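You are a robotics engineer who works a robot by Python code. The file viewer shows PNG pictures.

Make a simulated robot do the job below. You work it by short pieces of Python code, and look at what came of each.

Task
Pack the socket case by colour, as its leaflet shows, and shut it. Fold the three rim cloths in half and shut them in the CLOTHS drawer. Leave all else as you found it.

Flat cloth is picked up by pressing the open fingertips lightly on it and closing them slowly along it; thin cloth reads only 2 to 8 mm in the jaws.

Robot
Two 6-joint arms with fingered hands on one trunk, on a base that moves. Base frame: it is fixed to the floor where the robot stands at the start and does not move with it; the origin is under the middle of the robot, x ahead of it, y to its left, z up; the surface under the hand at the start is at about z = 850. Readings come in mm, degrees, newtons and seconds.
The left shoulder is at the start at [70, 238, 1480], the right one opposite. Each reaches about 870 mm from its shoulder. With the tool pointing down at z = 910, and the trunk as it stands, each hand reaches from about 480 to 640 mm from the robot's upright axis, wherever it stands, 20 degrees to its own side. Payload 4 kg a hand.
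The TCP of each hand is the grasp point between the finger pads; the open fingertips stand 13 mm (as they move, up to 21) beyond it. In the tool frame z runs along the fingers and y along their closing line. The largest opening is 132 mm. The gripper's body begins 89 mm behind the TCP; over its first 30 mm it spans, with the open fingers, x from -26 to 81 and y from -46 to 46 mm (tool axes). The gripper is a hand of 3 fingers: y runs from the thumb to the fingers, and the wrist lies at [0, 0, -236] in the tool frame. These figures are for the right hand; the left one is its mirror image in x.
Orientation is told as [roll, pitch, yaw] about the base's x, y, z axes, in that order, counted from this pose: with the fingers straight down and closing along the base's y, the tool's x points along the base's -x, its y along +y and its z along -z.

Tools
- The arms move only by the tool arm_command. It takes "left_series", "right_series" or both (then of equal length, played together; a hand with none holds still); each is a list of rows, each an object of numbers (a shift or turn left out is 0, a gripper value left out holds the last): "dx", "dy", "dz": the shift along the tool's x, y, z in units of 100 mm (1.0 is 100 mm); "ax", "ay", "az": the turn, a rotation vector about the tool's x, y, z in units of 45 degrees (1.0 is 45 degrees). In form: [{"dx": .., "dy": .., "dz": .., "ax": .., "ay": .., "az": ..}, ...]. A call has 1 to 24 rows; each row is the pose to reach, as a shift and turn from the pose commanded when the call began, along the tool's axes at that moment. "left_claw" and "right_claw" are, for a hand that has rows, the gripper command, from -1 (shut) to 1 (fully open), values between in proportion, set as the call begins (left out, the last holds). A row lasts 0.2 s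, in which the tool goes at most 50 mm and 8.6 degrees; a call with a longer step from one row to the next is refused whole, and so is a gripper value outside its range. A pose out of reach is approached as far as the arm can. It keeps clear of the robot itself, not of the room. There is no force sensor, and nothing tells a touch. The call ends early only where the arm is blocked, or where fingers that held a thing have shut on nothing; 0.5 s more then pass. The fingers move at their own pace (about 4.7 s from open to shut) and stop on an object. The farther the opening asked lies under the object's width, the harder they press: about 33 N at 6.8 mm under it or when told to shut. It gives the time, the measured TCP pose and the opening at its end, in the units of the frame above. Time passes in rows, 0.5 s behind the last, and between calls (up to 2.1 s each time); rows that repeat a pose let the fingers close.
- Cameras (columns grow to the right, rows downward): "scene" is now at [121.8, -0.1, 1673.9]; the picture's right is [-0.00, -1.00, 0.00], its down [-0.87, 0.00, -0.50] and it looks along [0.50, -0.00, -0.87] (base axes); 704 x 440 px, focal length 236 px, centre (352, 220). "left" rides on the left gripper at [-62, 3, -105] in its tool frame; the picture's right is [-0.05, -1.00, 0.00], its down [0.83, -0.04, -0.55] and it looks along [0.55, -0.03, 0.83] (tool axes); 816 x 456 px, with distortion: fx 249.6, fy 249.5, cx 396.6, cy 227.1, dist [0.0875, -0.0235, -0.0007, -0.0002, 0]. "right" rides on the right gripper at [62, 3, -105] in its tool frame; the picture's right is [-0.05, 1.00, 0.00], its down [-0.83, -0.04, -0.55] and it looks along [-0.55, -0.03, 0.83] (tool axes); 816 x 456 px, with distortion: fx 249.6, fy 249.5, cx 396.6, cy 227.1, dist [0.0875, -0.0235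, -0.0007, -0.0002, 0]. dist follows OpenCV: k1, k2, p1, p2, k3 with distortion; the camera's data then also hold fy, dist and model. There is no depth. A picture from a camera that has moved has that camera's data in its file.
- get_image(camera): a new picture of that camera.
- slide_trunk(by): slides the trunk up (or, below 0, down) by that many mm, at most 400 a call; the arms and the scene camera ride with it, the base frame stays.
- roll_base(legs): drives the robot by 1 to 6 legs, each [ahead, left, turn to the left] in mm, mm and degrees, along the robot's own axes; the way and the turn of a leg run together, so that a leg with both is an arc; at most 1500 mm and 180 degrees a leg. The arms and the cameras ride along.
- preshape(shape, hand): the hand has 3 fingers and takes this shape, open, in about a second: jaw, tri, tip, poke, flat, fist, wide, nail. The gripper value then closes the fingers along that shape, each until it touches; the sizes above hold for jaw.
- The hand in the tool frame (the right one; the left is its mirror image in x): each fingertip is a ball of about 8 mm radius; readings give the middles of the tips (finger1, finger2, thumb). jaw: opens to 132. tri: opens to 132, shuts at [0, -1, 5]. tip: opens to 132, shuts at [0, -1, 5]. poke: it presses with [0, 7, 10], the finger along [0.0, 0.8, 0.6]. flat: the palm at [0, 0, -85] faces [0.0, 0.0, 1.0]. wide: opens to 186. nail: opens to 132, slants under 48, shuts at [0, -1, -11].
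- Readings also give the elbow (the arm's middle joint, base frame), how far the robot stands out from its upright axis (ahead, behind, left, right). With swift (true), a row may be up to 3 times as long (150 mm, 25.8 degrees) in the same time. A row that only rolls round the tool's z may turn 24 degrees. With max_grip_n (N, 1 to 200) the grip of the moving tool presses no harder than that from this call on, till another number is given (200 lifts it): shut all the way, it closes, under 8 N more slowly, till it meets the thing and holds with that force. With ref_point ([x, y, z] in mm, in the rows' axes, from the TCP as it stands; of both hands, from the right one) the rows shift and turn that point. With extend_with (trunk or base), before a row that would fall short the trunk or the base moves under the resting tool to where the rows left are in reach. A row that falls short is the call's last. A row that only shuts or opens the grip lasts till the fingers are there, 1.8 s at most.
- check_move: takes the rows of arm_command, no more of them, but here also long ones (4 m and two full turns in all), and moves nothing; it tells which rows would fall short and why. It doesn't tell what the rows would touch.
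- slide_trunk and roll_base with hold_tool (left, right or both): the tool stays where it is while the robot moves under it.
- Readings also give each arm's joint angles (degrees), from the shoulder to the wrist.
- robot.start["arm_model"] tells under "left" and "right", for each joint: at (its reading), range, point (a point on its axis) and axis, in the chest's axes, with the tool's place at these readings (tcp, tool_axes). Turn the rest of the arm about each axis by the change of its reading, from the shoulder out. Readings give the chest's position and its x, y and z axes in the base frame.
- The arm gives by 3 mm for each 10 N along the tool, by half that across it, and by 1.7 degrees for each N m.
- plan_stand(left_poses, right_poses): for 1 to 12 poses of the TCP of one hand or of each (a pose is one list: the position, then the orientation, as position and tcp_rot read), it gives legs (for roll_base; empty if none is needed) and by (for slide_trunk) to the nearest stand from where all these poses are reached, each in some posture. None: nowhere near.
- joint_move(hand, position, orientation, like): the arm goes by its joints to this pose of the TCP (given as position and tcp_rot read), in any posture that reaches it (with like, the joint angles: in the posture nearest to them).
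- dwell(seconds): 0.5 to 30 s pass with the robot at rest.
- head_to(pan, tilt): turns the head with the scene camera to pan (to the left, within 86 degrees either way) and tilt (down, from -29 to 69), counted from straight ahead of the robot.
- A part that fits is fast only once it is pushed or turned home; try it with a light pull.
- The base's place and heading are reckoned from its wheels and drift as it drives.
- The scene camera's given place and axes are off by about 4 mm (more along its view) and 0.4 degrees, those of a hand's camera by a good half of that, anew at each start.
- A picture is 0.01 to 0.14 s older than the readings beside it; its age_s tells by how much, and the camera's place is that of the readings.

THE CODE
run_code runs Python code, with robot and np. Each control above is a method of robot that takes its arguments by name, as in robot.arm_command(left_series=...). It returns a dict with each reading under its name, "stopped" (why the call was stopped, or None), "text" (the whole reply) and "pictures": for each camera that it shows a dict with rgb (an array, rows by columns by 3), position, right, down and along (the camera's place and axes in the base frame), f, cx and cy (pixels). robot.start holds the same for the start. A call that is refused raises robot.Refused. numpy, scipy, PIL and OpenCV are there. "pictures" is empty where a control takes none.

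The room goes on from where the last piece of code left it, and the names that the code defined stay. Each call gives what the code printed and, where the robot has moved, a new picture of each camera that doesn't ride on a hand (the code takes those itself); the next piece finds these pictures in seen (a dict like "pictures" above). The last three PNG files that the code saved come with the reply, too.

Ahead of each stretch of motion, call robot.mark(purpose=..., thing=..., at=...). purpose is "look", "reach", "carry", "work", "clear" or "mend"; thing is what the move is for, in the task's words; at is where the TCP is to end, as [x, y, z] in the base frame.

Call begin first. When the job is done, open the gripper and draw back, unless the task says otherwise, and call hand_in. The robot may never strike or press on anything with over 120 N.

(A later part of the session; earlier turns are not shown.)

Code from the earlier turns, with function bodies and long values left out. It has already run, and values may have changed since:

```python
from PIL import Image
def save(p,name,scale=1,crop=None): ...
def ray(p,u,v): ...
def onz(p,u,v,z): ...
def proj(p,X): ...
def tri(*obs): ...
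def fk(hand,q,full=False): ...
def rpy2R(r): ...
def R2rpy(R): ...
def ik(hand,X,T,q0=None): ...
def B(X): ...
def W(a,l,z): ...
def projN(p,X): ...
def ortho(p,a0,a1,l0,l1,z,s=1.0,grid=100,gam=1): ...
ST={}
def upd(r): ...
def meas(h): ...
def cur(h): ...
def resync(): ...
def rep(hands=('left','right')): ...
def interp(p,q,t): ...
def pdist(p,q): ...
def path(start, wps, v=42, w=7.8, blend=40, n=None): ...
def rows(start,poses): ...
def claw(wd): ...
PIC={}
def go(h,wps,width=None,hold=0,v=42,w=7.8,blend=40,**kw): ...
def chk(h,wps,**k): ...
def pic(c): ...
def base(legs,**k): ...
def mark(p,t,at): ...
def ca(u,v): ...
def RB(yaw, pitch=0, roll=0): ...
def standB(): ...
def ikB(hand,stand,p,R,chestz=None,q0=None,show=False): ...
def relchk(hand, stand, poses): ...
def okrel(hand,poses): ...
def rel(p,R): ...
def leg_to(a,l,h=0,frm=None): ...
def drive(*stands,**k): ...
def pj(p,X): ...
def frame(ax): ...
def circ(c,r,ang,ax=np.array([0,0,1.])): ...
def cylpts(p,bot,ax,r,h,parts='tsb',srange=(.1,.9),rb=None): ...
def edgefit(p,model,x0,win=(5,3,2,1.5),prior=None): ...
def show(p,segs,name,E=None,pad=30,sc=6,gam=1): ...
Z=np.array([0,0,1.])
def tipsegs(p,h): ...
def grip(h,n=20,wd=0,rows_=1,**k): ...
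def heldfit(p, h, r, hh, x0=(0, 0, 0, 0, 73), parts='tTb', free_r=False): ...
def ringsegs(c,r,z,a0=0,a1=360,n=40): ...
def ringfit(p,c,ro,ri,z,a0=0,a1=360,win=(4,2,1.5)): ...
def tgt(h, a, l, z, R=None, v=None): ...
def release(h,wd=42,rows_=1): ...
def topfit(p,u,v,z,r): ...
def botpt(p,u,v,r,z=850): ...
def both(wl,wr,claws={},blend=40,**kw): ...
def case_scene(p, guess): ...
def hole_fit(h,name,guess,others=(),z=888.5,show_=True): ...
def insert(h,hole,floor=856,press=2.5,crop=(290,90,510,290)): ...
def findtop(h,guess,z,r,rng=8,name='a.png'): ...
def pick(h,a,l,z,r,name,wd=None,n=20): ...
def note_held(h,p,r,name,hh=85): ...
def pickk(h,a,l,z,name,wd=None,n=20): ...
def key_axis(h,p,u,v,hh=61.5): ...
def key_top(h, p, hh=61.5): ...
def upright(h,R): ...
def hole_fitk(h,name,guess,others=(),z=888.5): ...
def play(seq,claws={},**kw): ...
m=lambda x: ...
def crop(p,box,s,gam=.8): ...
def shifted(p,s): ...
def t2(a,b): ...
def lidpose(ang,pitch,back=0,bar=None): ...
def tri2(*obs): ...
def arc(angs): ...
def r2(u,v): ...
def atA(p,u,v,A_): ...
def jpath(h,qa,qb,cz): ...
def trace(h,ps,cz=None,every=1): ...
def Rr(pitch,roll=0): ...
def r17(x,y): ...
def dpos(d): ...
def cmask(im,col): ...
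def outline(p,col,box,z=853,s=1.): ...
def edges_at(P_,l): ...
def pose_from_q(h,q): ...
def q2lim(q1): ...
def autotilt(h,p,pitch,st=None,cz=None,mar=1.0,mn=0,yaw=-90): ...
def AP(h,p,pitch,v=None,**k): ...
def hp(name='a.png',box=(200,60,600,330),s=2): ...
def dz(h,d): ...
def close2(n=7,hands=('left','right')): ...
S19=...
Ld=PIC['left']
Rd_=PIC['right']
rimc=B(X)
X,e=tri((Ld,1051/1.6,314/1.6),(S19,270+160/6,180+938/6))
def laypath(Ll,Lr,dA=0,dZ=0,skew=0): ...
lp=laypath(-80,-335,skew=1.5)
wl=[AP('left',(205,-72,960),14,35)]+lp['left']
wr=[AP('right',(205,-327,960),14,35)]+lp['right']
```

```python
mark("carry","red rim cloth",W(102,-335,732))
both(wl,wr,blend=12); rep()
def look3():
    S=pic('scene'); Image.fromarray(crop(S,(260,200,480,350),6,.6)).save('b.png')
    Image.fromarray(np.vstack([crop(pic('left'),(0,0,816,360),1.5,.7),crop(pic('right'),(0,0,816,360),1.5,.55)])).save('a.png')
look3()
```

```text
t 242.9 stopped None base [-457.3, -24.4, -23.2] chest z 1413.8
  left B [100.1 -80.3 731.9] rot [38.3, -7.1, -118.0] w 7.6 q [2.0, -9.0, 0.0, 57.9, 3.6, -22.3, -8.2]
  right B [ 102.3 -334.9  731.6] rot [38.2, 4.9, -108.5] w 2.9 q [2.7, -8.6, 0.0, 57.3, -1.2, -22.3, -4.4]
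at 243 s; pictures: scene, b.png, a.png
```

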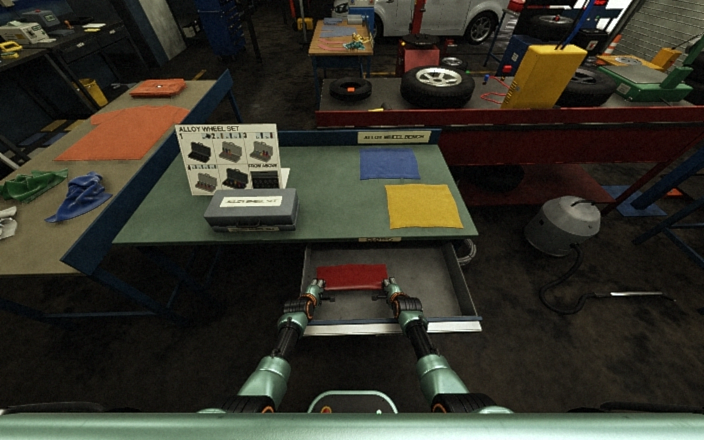

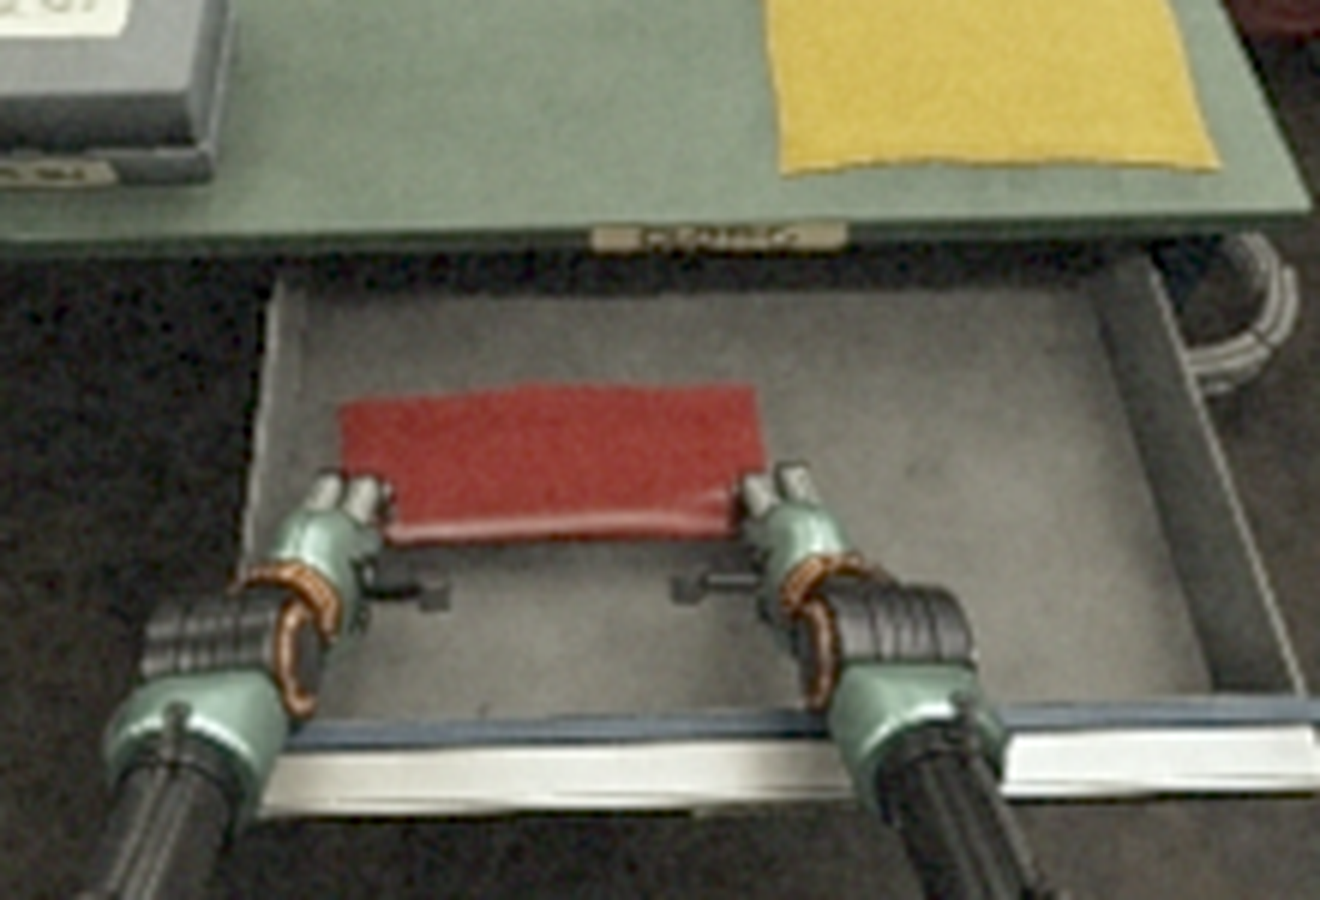

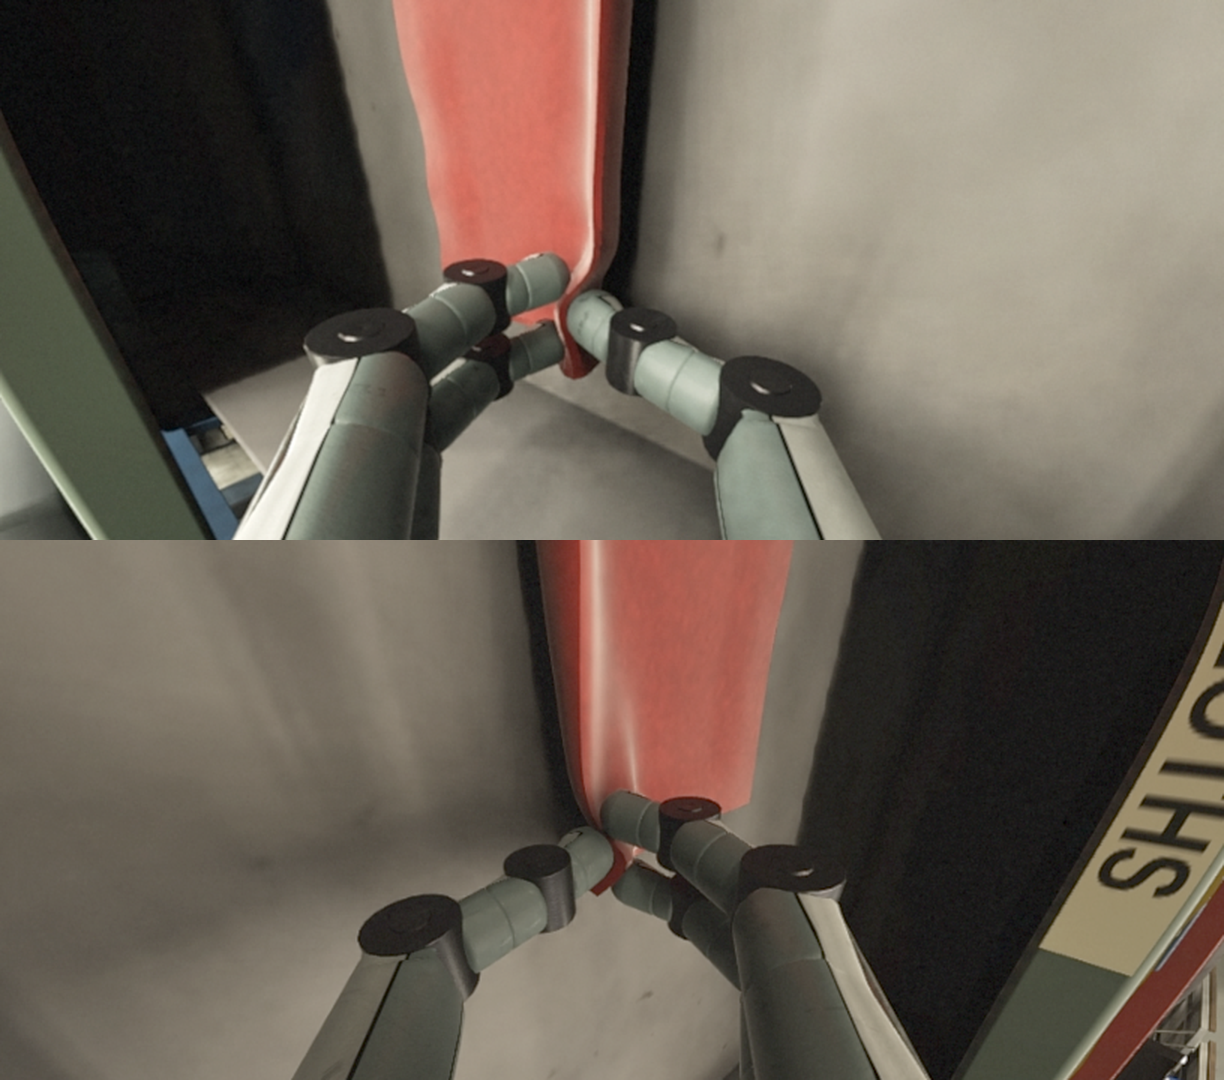

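```python
def letgo(wd=26):
    hs=('left','right'); play({h:[(cur(h)[0]+W(-1,0,.5*k),cur(h)[1]) for k in (1,2,3,4)] for h in hs},{h:claw(wd) for h in hs})
    print([ST[h+'_grip_width'] for h in hs])
    w_={}
    for h in hs:
        b=B(cur(h)[0]); w_[h]=[(W(b[0]-13,b[1],b[2]+22),cur(h)[1],14),AP(h,(b[0]-5,b[1],b[2]+75),26,28),AP(h,(165,b[1],905),8,38)]
    return both(w_['left'],w_['right'],blend=12)
mark("clear","red rim cloth",W(165,-335,905))
letgo(); rep(); look3()
```

```text
[25.9, 27.4]
t 246.6 stopped None base [-457.3, -24.4, -23.2] chest z 1413.7
  left B [166.3 -79.9 904.3] rot [8.1, -9.9, -113.7] w 25.6 q [24.4, -9.4, 0.0, 70.3, 0.9, -86.2, 3.2]
  right B [ 166.6 -334.9  904.4] rot [8.1, 7.9, -111.2] w 27.0 q [25.1, -9.1, 0.0, 69.6, -0.7, -86.4, 2.1]
at 247 s; pictures: scene, b.png, a.png
```

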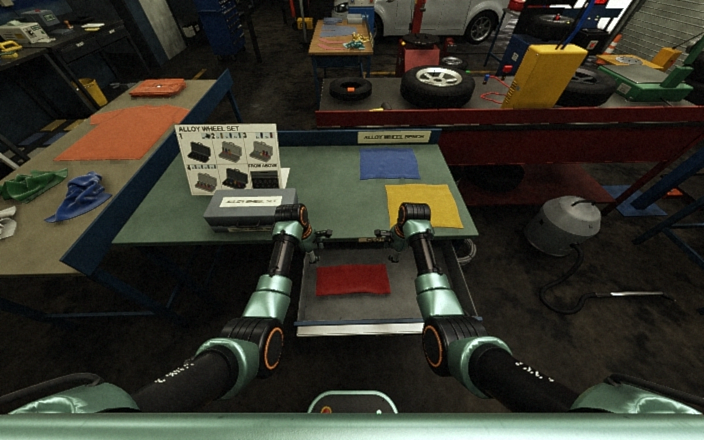

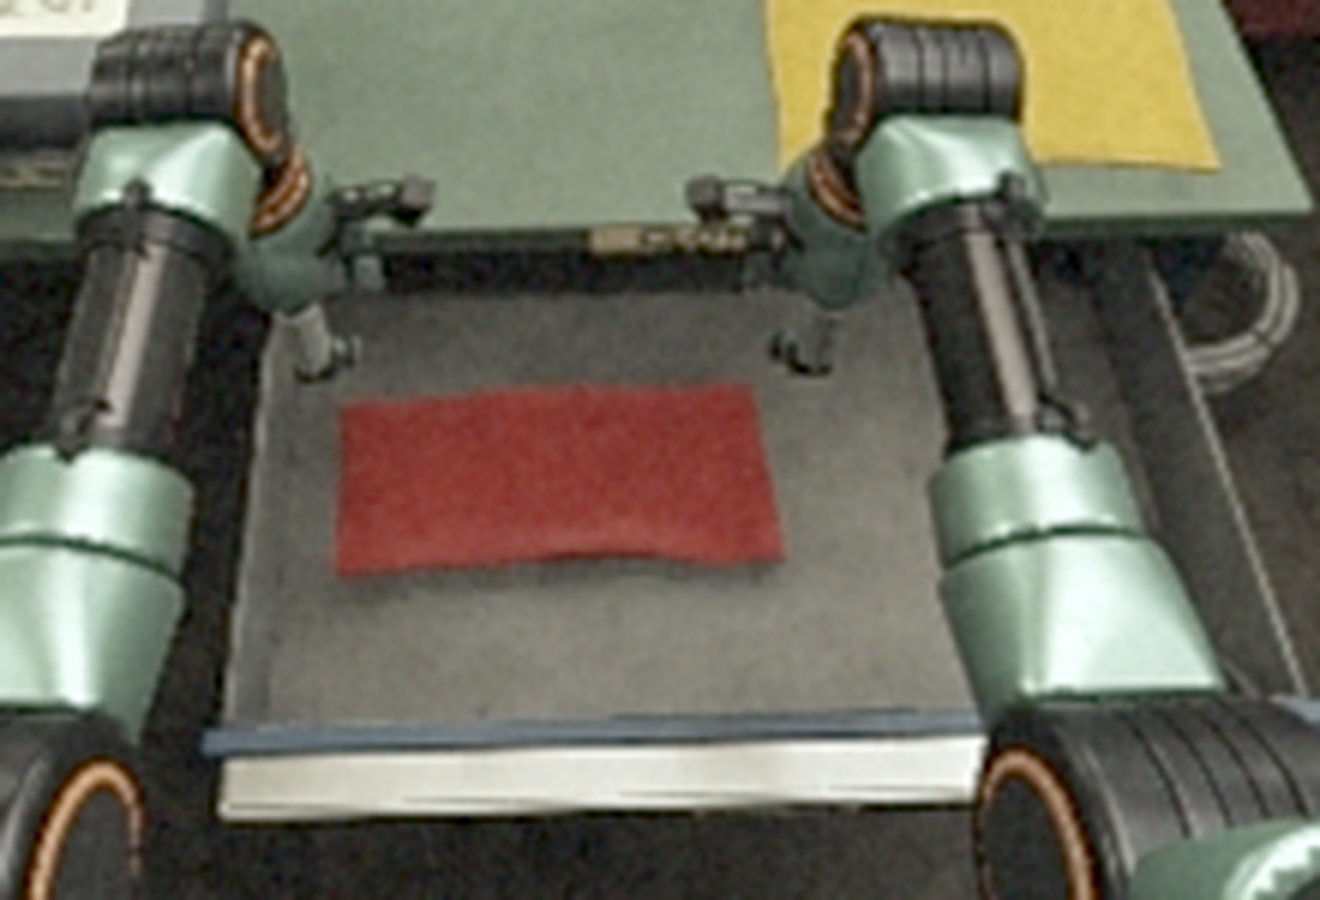

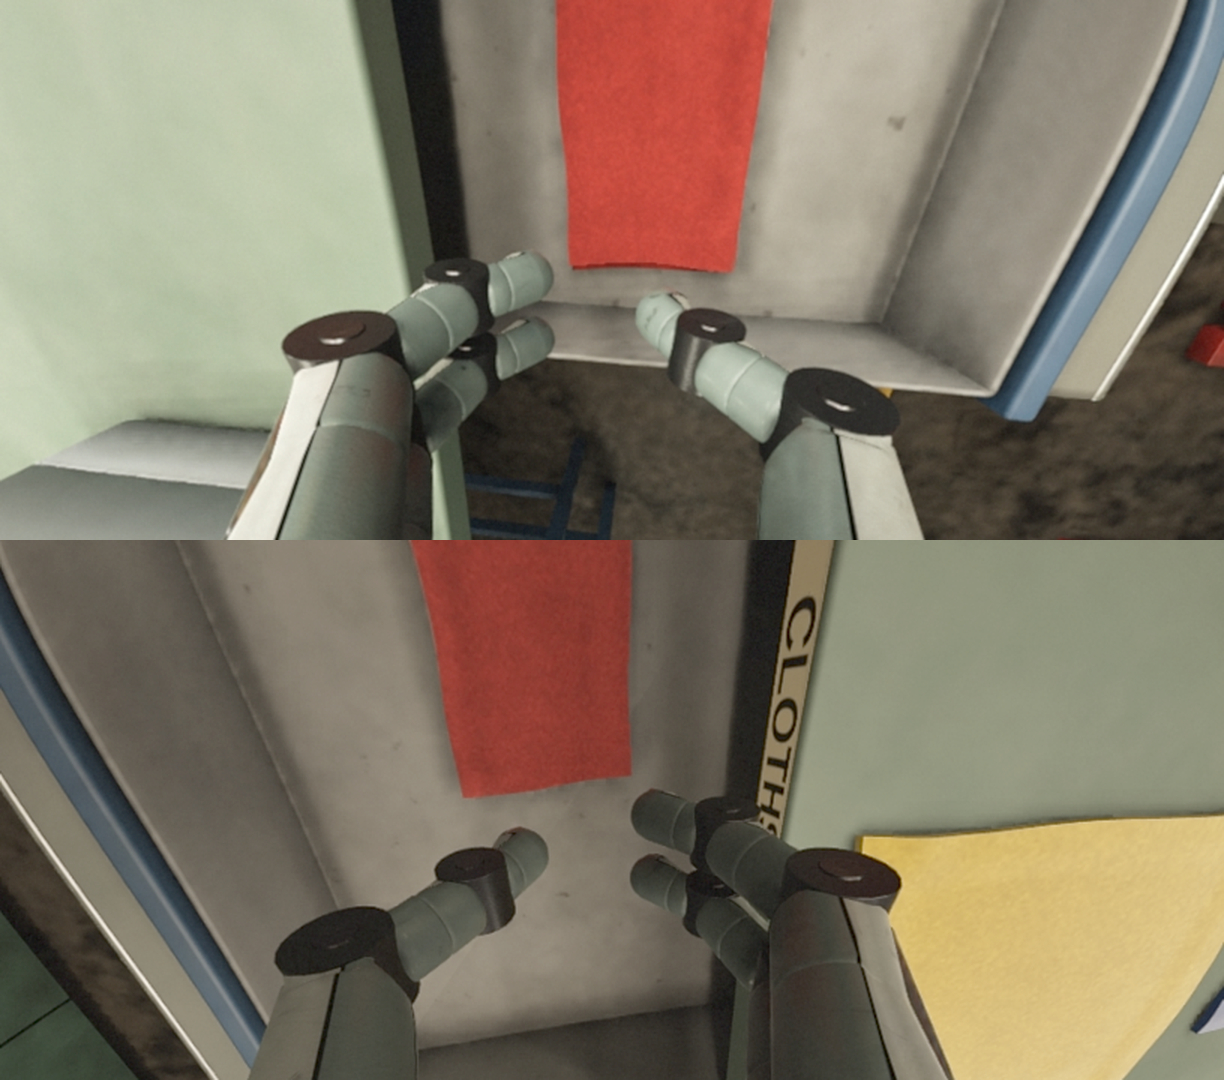

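```python
for h in ('left','right'):
    P_,C=outline(PIC[h],'red',(0,300,-400,0),z=713); print(h,C)
mark("reach","yellow rim cloth",W(435,-640,905))
drive((-165,-520,-0.5)); rep()
S20=pic('scene'); Py,Cy=outline(S20,'yellow',(250,620,-720,-320),z=855); print(Cy)
Image.fromarray(np.hstack([ortho(pic('left'),250,620,-520,-320,855,2,20),ortho(pic('right'),250,620,-720,-520,855,2,20,.7)])).save('a.png')
for h in ('left','right'): print(h,outline(PIC[h],'yellow',(250,620,-720,-320),z=855)[1])
```

```text
left {'NL': array([ 83., -58.]), 'NR': array([  92., -218.]), 'FL': array([212., -54.]), 'FR': array([ 223., -218.])}
right {'NL': array([  88., -206.]), 'NR': array([  86., -351.]), 'FL': array([ 222., -208.]), 'FR': array([ 221., -345.])}
stand [-171.3 -513.4   -0.1] None
t 249.8 stopped None base [-354.0, -409.4, -22.5] chest z 1413.7
  left B [ 411.1 -394.3  904.3] rot [8.1, -9.9, -113.5] w 25.6 q [24.4, -9.4, 0.0, 70.4, 0.9, -86.3, 3.2]
  right B [ 412.  -649.1  904.1] rot [8.1, 7.9, -111.0] w 27.0 q [25.0, -9.2, 0.0, 69.7, -0.7, -86.4, 2.1]
{'NL': array([ 299., -353.]), 'NR': array([ 298., -653.]), 'FL': array([ 566., -368.]), 'FR': array([ 567., -657.])}
left {'NL': array([ 296., -360.]), 'NR': array([ 306., -488.]), 'FL': array([ 564., -357.]), 'FR': array([ 573., -483.])}
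right {'NL': array([ 303., -559.]), 'NR': array([ 294., -651.]), 'FL': array([ 565., -562.]), 'FR': array([ 563., -656.])}
at 250 s; pictures: scene, a.png
```

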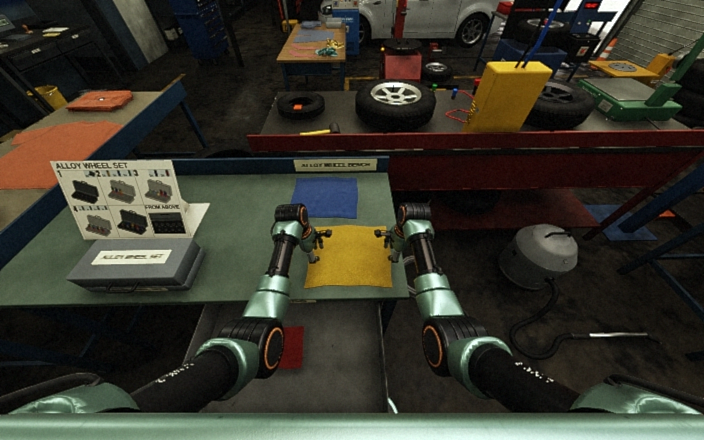

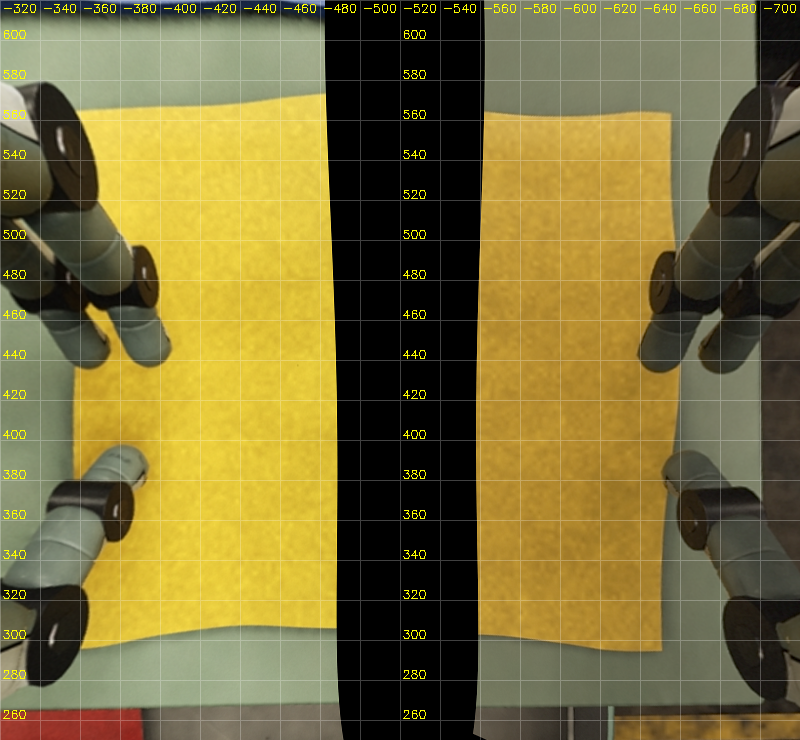

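```python
def pinch2(Al,Ll,Ar,Lr,name,zc=862.7):
    w_={}
    for h,a,l in(('left',Al,Ll),('right',Ar,Lr)):
        print(h,autotilt(h,(a,l,864),-.5,mar=.6))
        w_[h]=[AP(h,(a,l,884),0,11,mar=.8),AP(h,(a,l,zc),-.5,7,mar=.6)]
    both(w_['left'],w_['right'],claws={'left':claw(46),'right':claw(46)},blend=4); rep()
    mark("work",name,W(Ar,Lr,866))
    hs=('left','right'); play({h:[cur(h)] for h in hs},{h:-1 for h in hs},max_grip_n=7); rep(); print(ST['left_fingertips'],ST['right_fingertips'])
    hp('c.png')
    Image.fromarray(np.hstack([ortho(PIC['left'],Al-160,Al+160,Ll-100,Ll+60,855,2.5,20),ortho(PIC['right'],Al-160,Al+160,Lr-60,Lr+100,855,2.5,20,.7)])).save('a.png')
pinch2(431,-382,431.5,-634,"yellow rim cloth")
```

```text
left (np.float64(-0.0), array([ 44.2, -10. ,   0. ,  30.6,  -7.3, -75.9,   9. ]), np.float64(5.513597712034089e-13))
right (np.float64(0.0), array([ 46. , -11.1,   0. ,  27.1,  -7.9, -74.2,  10.1]), np.float64(2.0122493936287753e-13))
off left dB [0.7 0.3 3.8] ang 0.5
off right dB [1.2 0.6 3.3] ang 0.5
t 251.7 stopped None base [-354.1, -409.3, -22.5] chest z 1414.1
  left B [ 431.7 -381.7  866.5] rot [-0.1, -0.2, -112.3] w 46.1 q [41.5, -9.9, 0.0, 36.2, -7.4, -78.2, 8.5]
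  right B [ 432.7 -633.4  866. ] rot [0.0, -0.2, -112.4] w 46.8 q [44.0, -11.6, 0.0, 31.0, -8.8, -75.8, 10.0]
off left dB [4.4 0.  2.9] ang 0.7
off right dB [4.9 0.5 2.8] ang 0.6
t 254.0 stopped None base [-354.0, -409.4, -22.5] chest z 1413.8
  left B [ 435.4 -382.   865.6] rot [0.2, -0.2, -112.3] w 25.6 q [41.3, -9.9, 0.0, 36.6, -7.4, -78.0, 8.5]
  right B [ 436.4 -633.5  865.5] rot [0.1, -0.2, -112.4] w 26.3 q [43.9, -11.6, 0.0, 31.5, -8.8, -75.8, 9.9]
[[-12.5, 19.6, 4.2], [12.2, 21.0, 4.2], [-0.6, -17.3, 2.5]] [[11.5, 17.6, 4.8], [-12.4, 23.0, 3.5], [-0.1, -16.5, 2.3]]
at 254 s; pictures: scene, c.png, a.png
```

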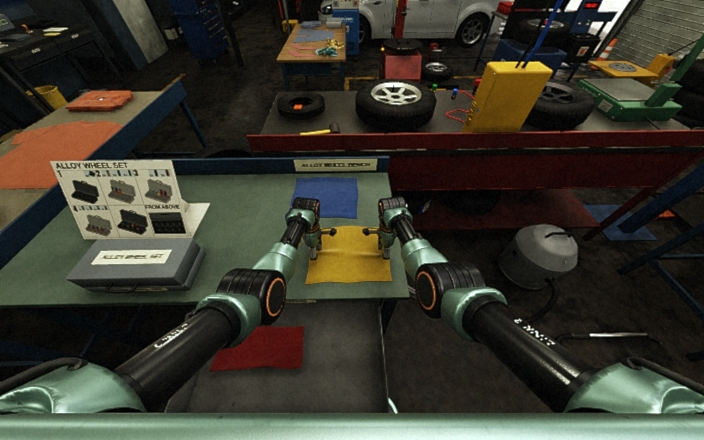

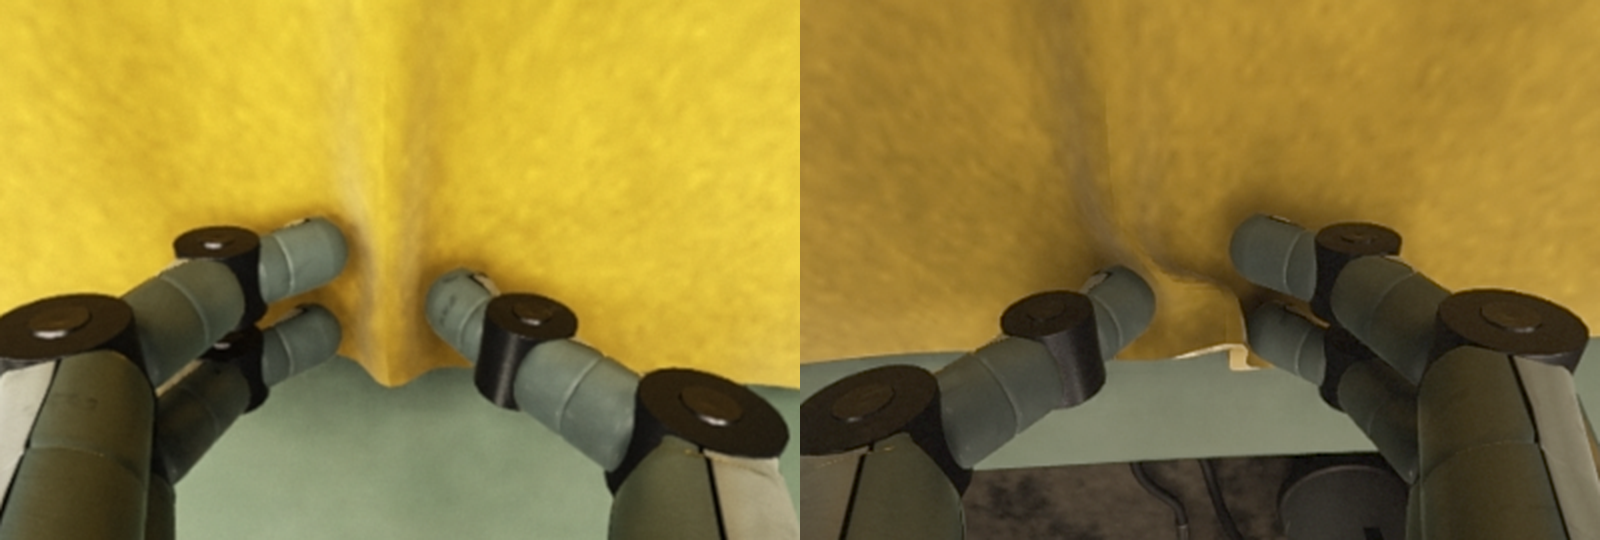

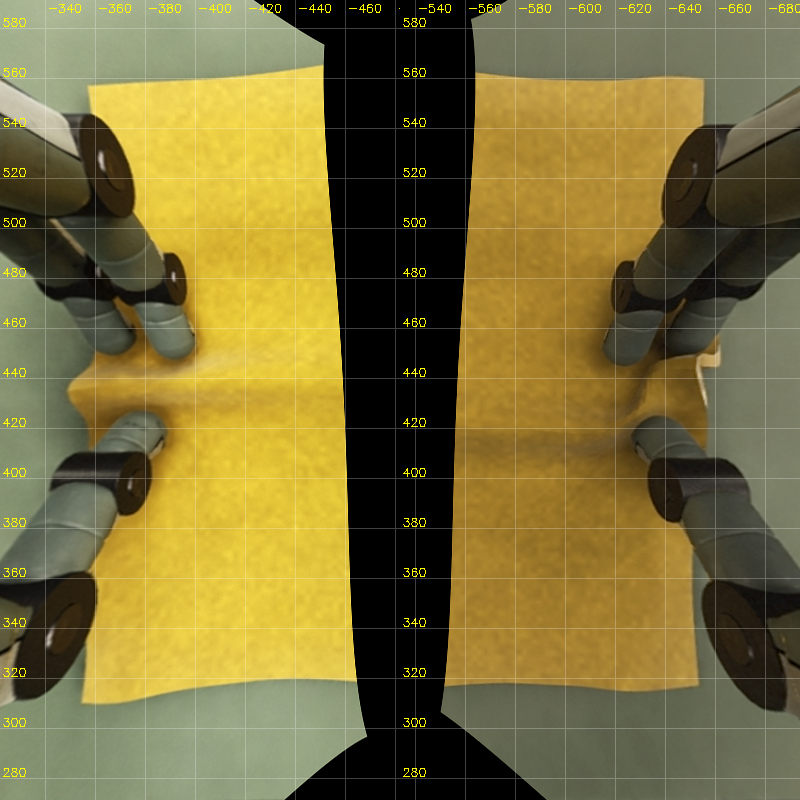

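```python
def ridge_view(Al,Ll,Lr):
    hp('c.png')
    Image.fromarray(np.hstack([ortho(PIC['left'],Al-160,Al+160,Ll-100,Ll+60,855,2.5,20),ortho(PIC['right'],Al-160,Al+160,Lr-60,Lr+100,855,2.5,20,.7)])).save('a.png')
hs=('left','right'); play({h:[cur(h)] for h in hs},{h:-1 for h in hs},max_grip_n=7); rep(); print(ST['left_fingertips'],ST['right_fingertips'])
ridge_view(431,-382,-634)
```

```text
off left dB [3.7 0.  2.9] ang 0.6
off right dB [4.4 0.4 3.1] ang 0.7
t 254.7 stopped None base [-354.0, -409.3, -22.5] chest z 1413.8
  left B [ 434.7 -382.   865.6] rot [0.1, -0.2, -112.3] w 19.4 q [41.3, -9.9, 0.0, 36.5, -7.4, -78.1, 8.5]
  right B [ 435.9 -633.6  865.8] rot [0.2, -0.2, -112.3] w 20.5 q [43.9, -11.6, 0.0, 31.5, -8.9, -75.8, 9.9]
[[-12.4, 15.6, 4.0], [12.2, 16.8, 3.4], [-0.6, -14.3, 2.3]] [[12.4, 12.1, 3.7], [-12.5, 21.8, 5.3], [-0.4, -13.1, 1.6]]
at 255 s; pictures: scene, c.png, a.png
```

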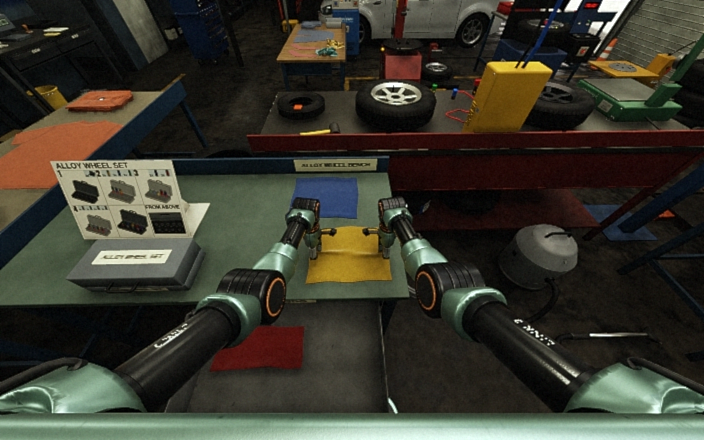

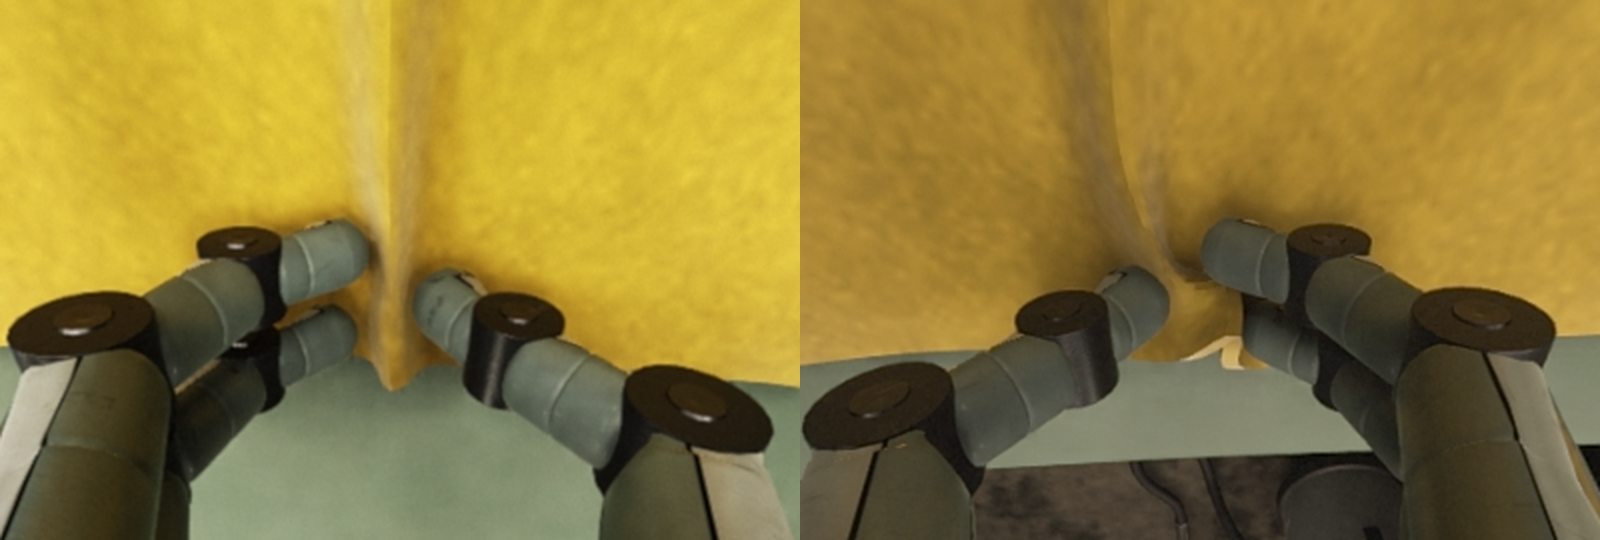

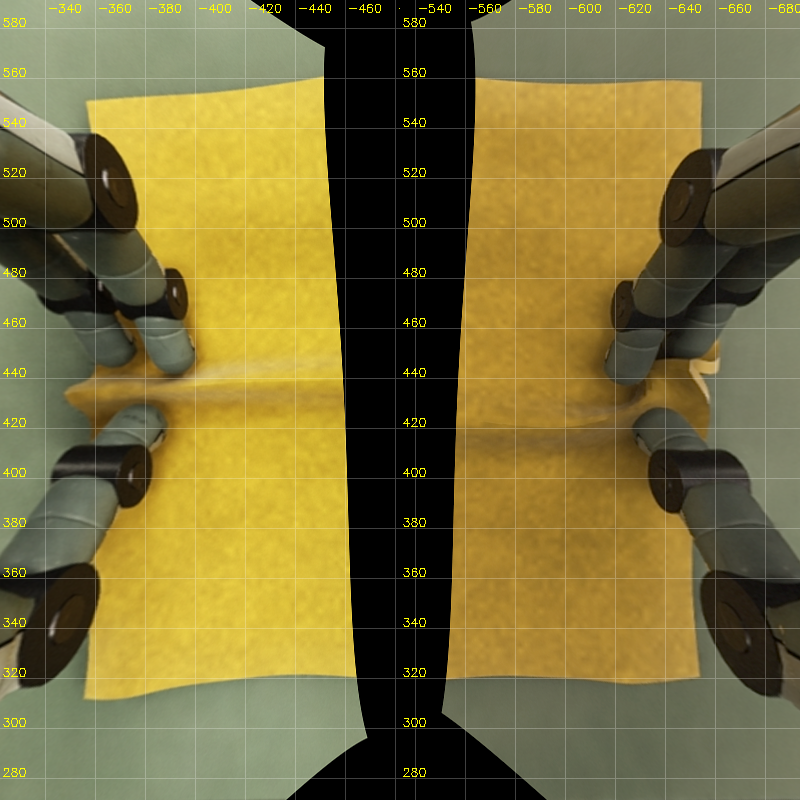

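```python
play({h:[cur(h)]*4 for h in hs},{h:-1 for h in hs},max_grip_n=7); print(ST['time'],[ST[h+'_grip_width'] for h in hs])
play({h:[dz(h,1),dz(h,2)] for h in hs},{h:-1 for h in hs},max_grip_n=25); rep(); print(ST['left_fingertips'],ST['right_fingertips'])
ridge_view(431,-382,-634)
```

```text
off left dB [ 3.7 -0.2  3. ] ang 0.5
off right dB [4.5 0.3 2.8] ang 0.6
256.1 [12.6, 14.4]
off right dB [2.8 0.6 0.8] ang 0.4
t 257.0 stopped None base [-354.1, -409.3, -22.5] chest z 1413.7
  left B [ 432.8 -382.4  865.6] rot [-0.3, -0.2, -112.2] w 10.1 q [41.1, -9.9, 0.0, 36.9, -7.4, -78.7, 8.5]
  right B [ 434.3 -633.4  865.5] rot [-0.2, -0.2, -112.4] w 10.4 q [43.6, -11.7, 0.0, 32.0, -8.9, -76.4, 9.9]
[[-12.0, 8.8, 4.0], [11.7, 7.7, 2.7], [0.0, -8.0, 0.5]] [[12.2, 8.7, 4.5], [-11.9, 11.0, 2.6], [0.1, -6.4, 1.0]]
at 257 s; pictures: scene, c.png, a.png
```

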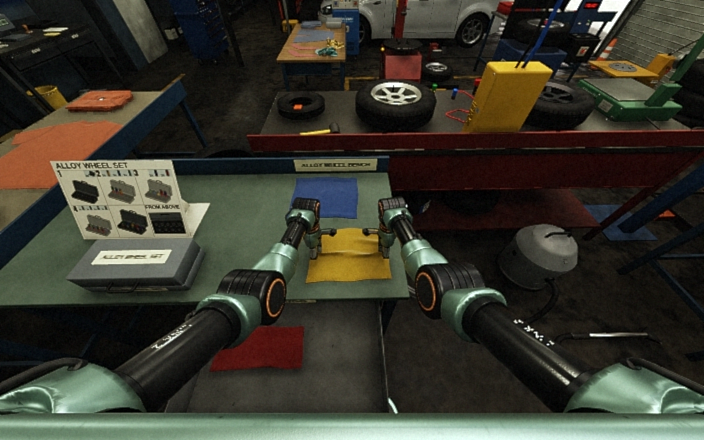

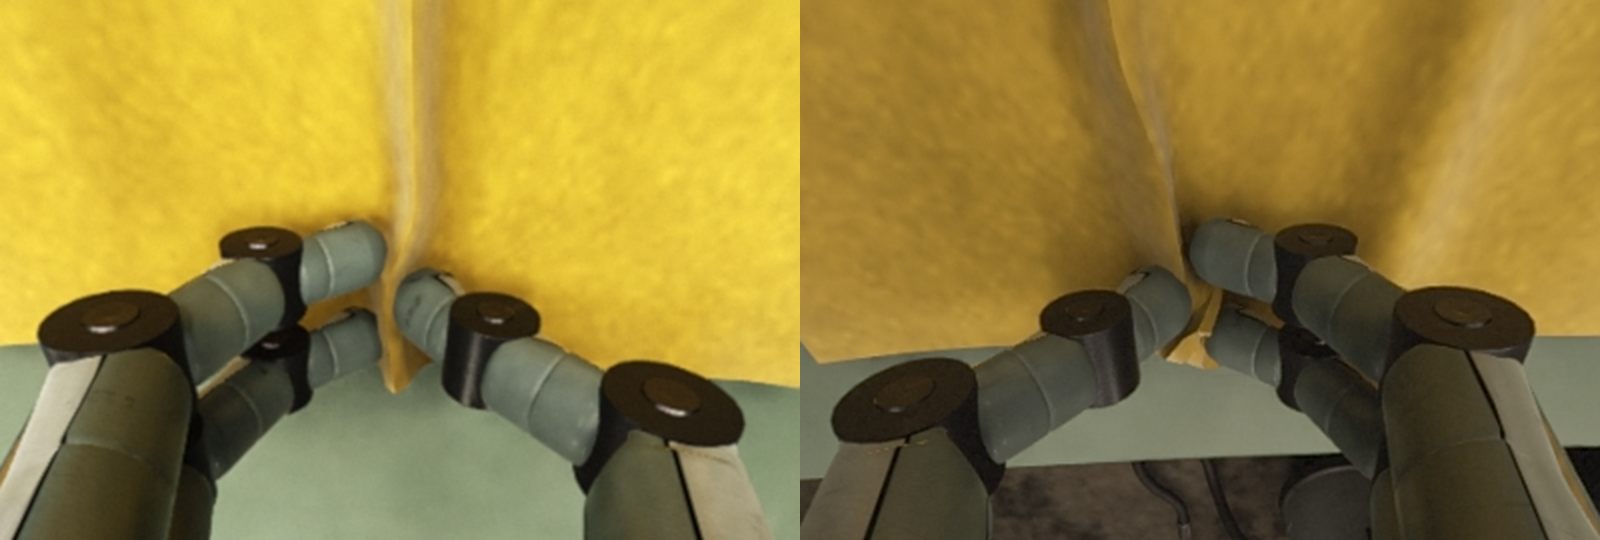

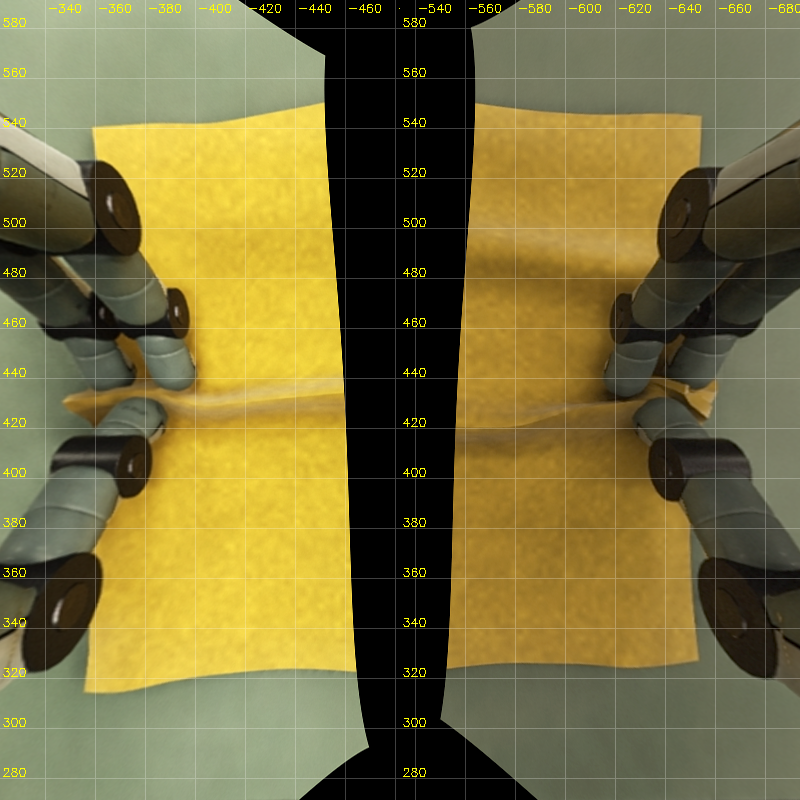

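```python
def lift2(name):
    mark("work",name,cur('right')[0]+Z*148)
    w_={}
    for h in hs:
        b=B(cur(h)[0]); w_[h]=[AP(h,(b[0]+1,b[1],900),0,12),AP(h,(b[0]+1,b[1],960),4,25),AP(h,(b[0]+1,b[1],1012),10,25)]
    both(w_['left'],w_['right'],blend=10); rep(); hp('c.png')
lift2("yellow rim cloth")
if min(ST['left_grip_width'],ST['right_grip_width'])>1.5:
    mark("carry","yellow rim cloth",W(101,-571,732))
    drive((-420,-440,-0.5)); rep()
    S21=pic('scene'); Image.fromarray(crop(S21,(220,190,450,345),6,.65)).save('b.png')
    Image.fromarray(np.vstack([crop(pic('left'),(0,0,816,330),1.6,.8),crop(pic('right'),(0,0,816,330),1.6,.6)])).save('a.png')
```

```text
t 260.1 stopped None base [-354.0, -409.4, -22.5] chest z 1413.7
  left B [ 430.7 -381.8 1012.6] rot [10.3, -7.7, -113.8] w 8.6 q [29.5, -10.3, 0.0, 82.3, -2.0, -101.3, 3.3]
  right B [ 431.4 -634.2 1012.9] rot [10.3, 10.6, -110.6] w 8.6 q [30.1, -11.0, 0.0, 81.0, 0.5, -100.5, 3.5]
stand [-410.7 -438.7   -0.8] None
t 263.3 stopped None base [-546.9, -249.1, -23.2] chest z 1413.8
  left B [ 191.6 -315.6 1012.7] rot [10.3, -7.7, -114.3] w 8.6 q [29.5, -10.4, 0.0, 82.3, -2.1, -101.2, 3.3]
  right B [ 190.2 -567.4 1012.7] rot [10.3, 10.6, -111.1] w 8.6 q [30.0, -11.0, 0.0, 81.0, 0.5, -100.4, 3.5]
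at 265 s; pictures: scene, c.png, b.png, a.png
```

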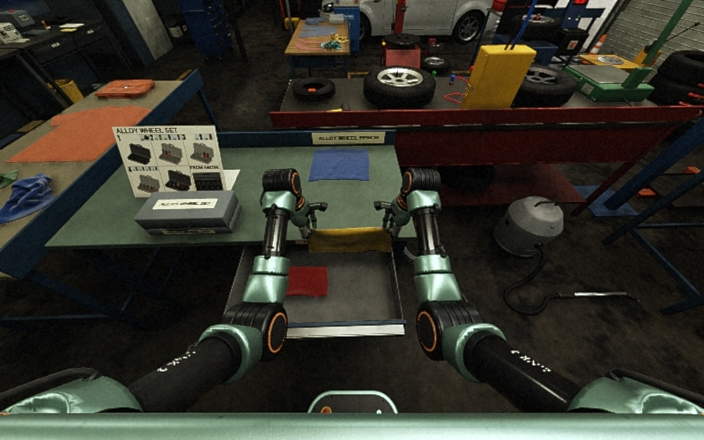

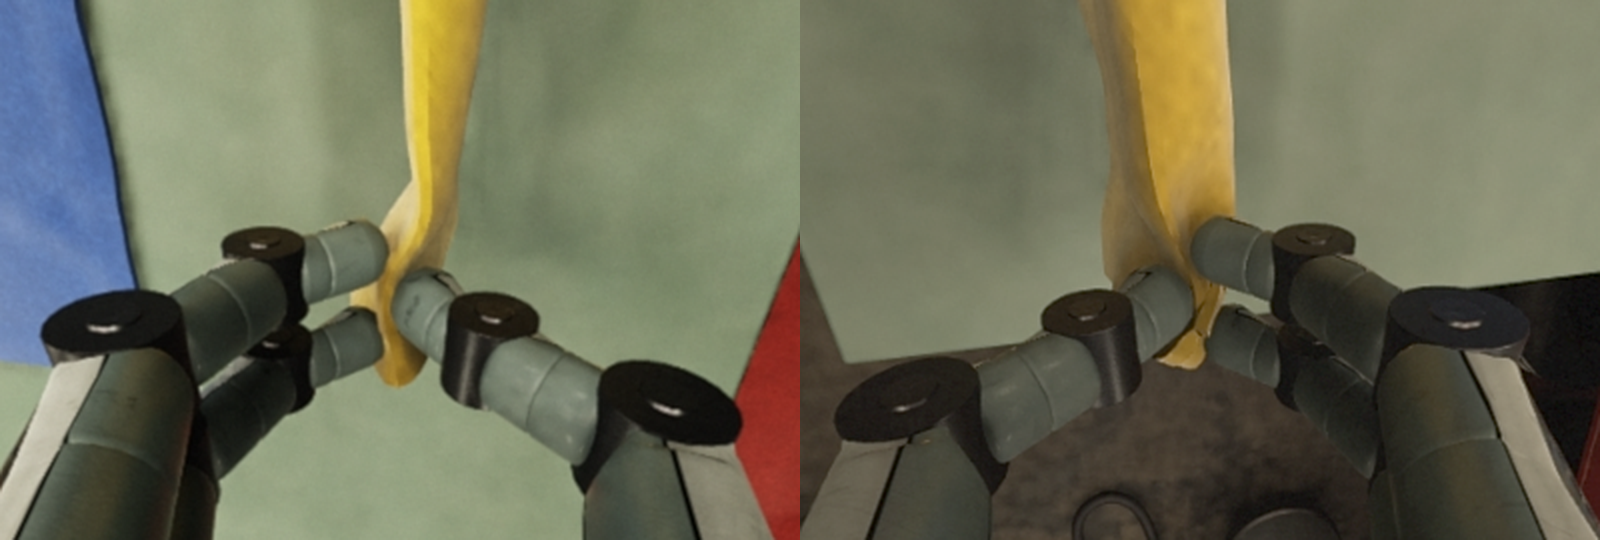

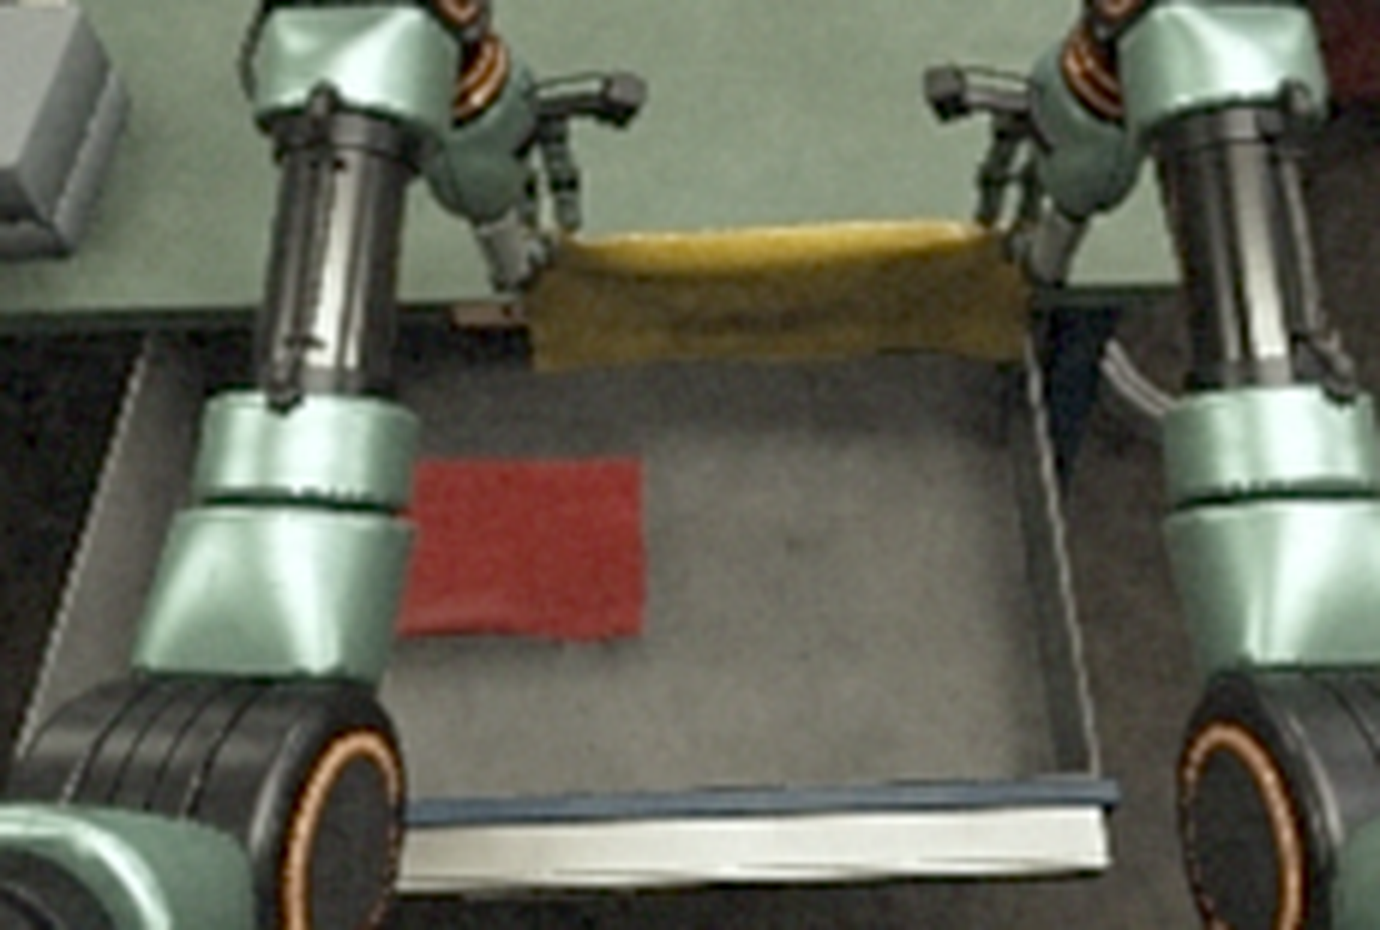

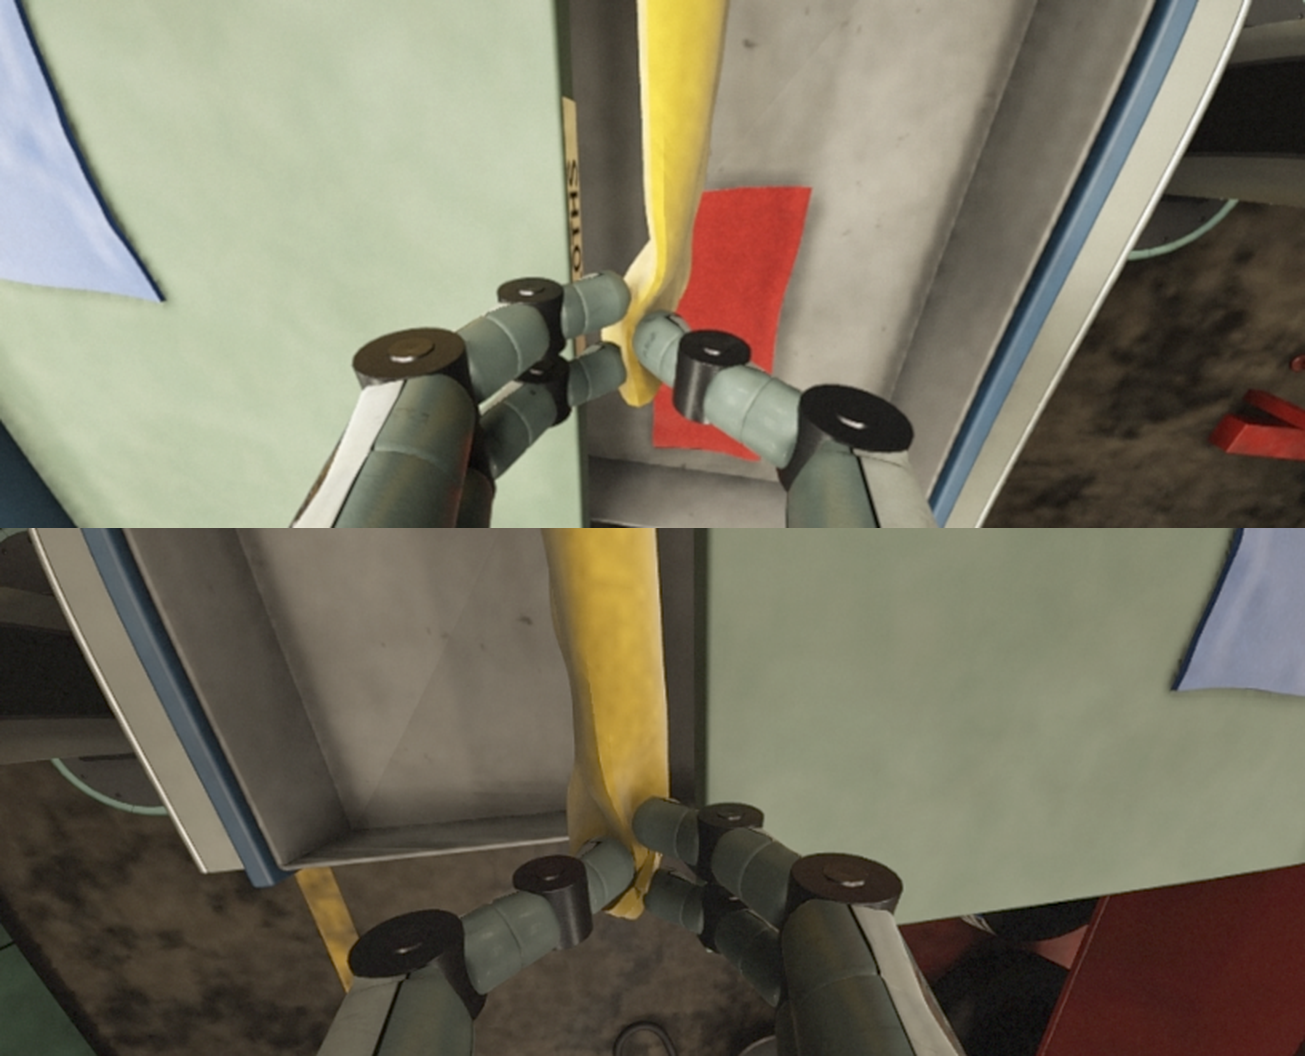

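```python
Ld=PIC['left']; Rd_=PIC['right']
print('rim',B(onz(Rd_,288/1.6,(864-528)/1.6,803)),B(onz(Rd_,560/1.6,(837-528)/1.6,803)),'floor',B(onz(Rd_,353/1.6,(829-528)/1.6,703)))
print('scene rim',B(onz(S21,220+1093/6,190+770/6,803)),B(onz(S21,220+1035/6,190+400/6,803)))
print('bench edge',B(onz(Ld,560/1.6,90/1.6,850)),B(onz(Rd_,708/1.6,(650-528)/1.6,850)))
print('red corners',B(onz(Ld,811/1.6,187/1.6,713)),B(onz(Ld,705/1.6,191/1.6,713)),'front wall',B(onz(Ld,990/1.6,110/1.6,703)))
for u,v in((535,368),(1022,358)): print('hang',atA(S21,220+u/6,190+v/6,186))
```

```text
rim [ -31.  -610.3  803. ] [ 160.8 -608.6  803. ] floor [ -31.3 -608.5  703. ]
scene rim [ -26.6 -615.6  803. ] [ 210.9 -613.   803. ]
bench edge [ 268.2 -399.5  850. ] [ 267.1 -491.1  850. ]
red corners [  89.3 -352.3  713. ] [ 179.7 -346.1  713. ] front wall [ -28.  -407.8  703. ]
hang [ 186.  -296.1  890.1]
hang [ 186. -590.  894.]
at 265 s; pictures: none, as the robot has not moved
```

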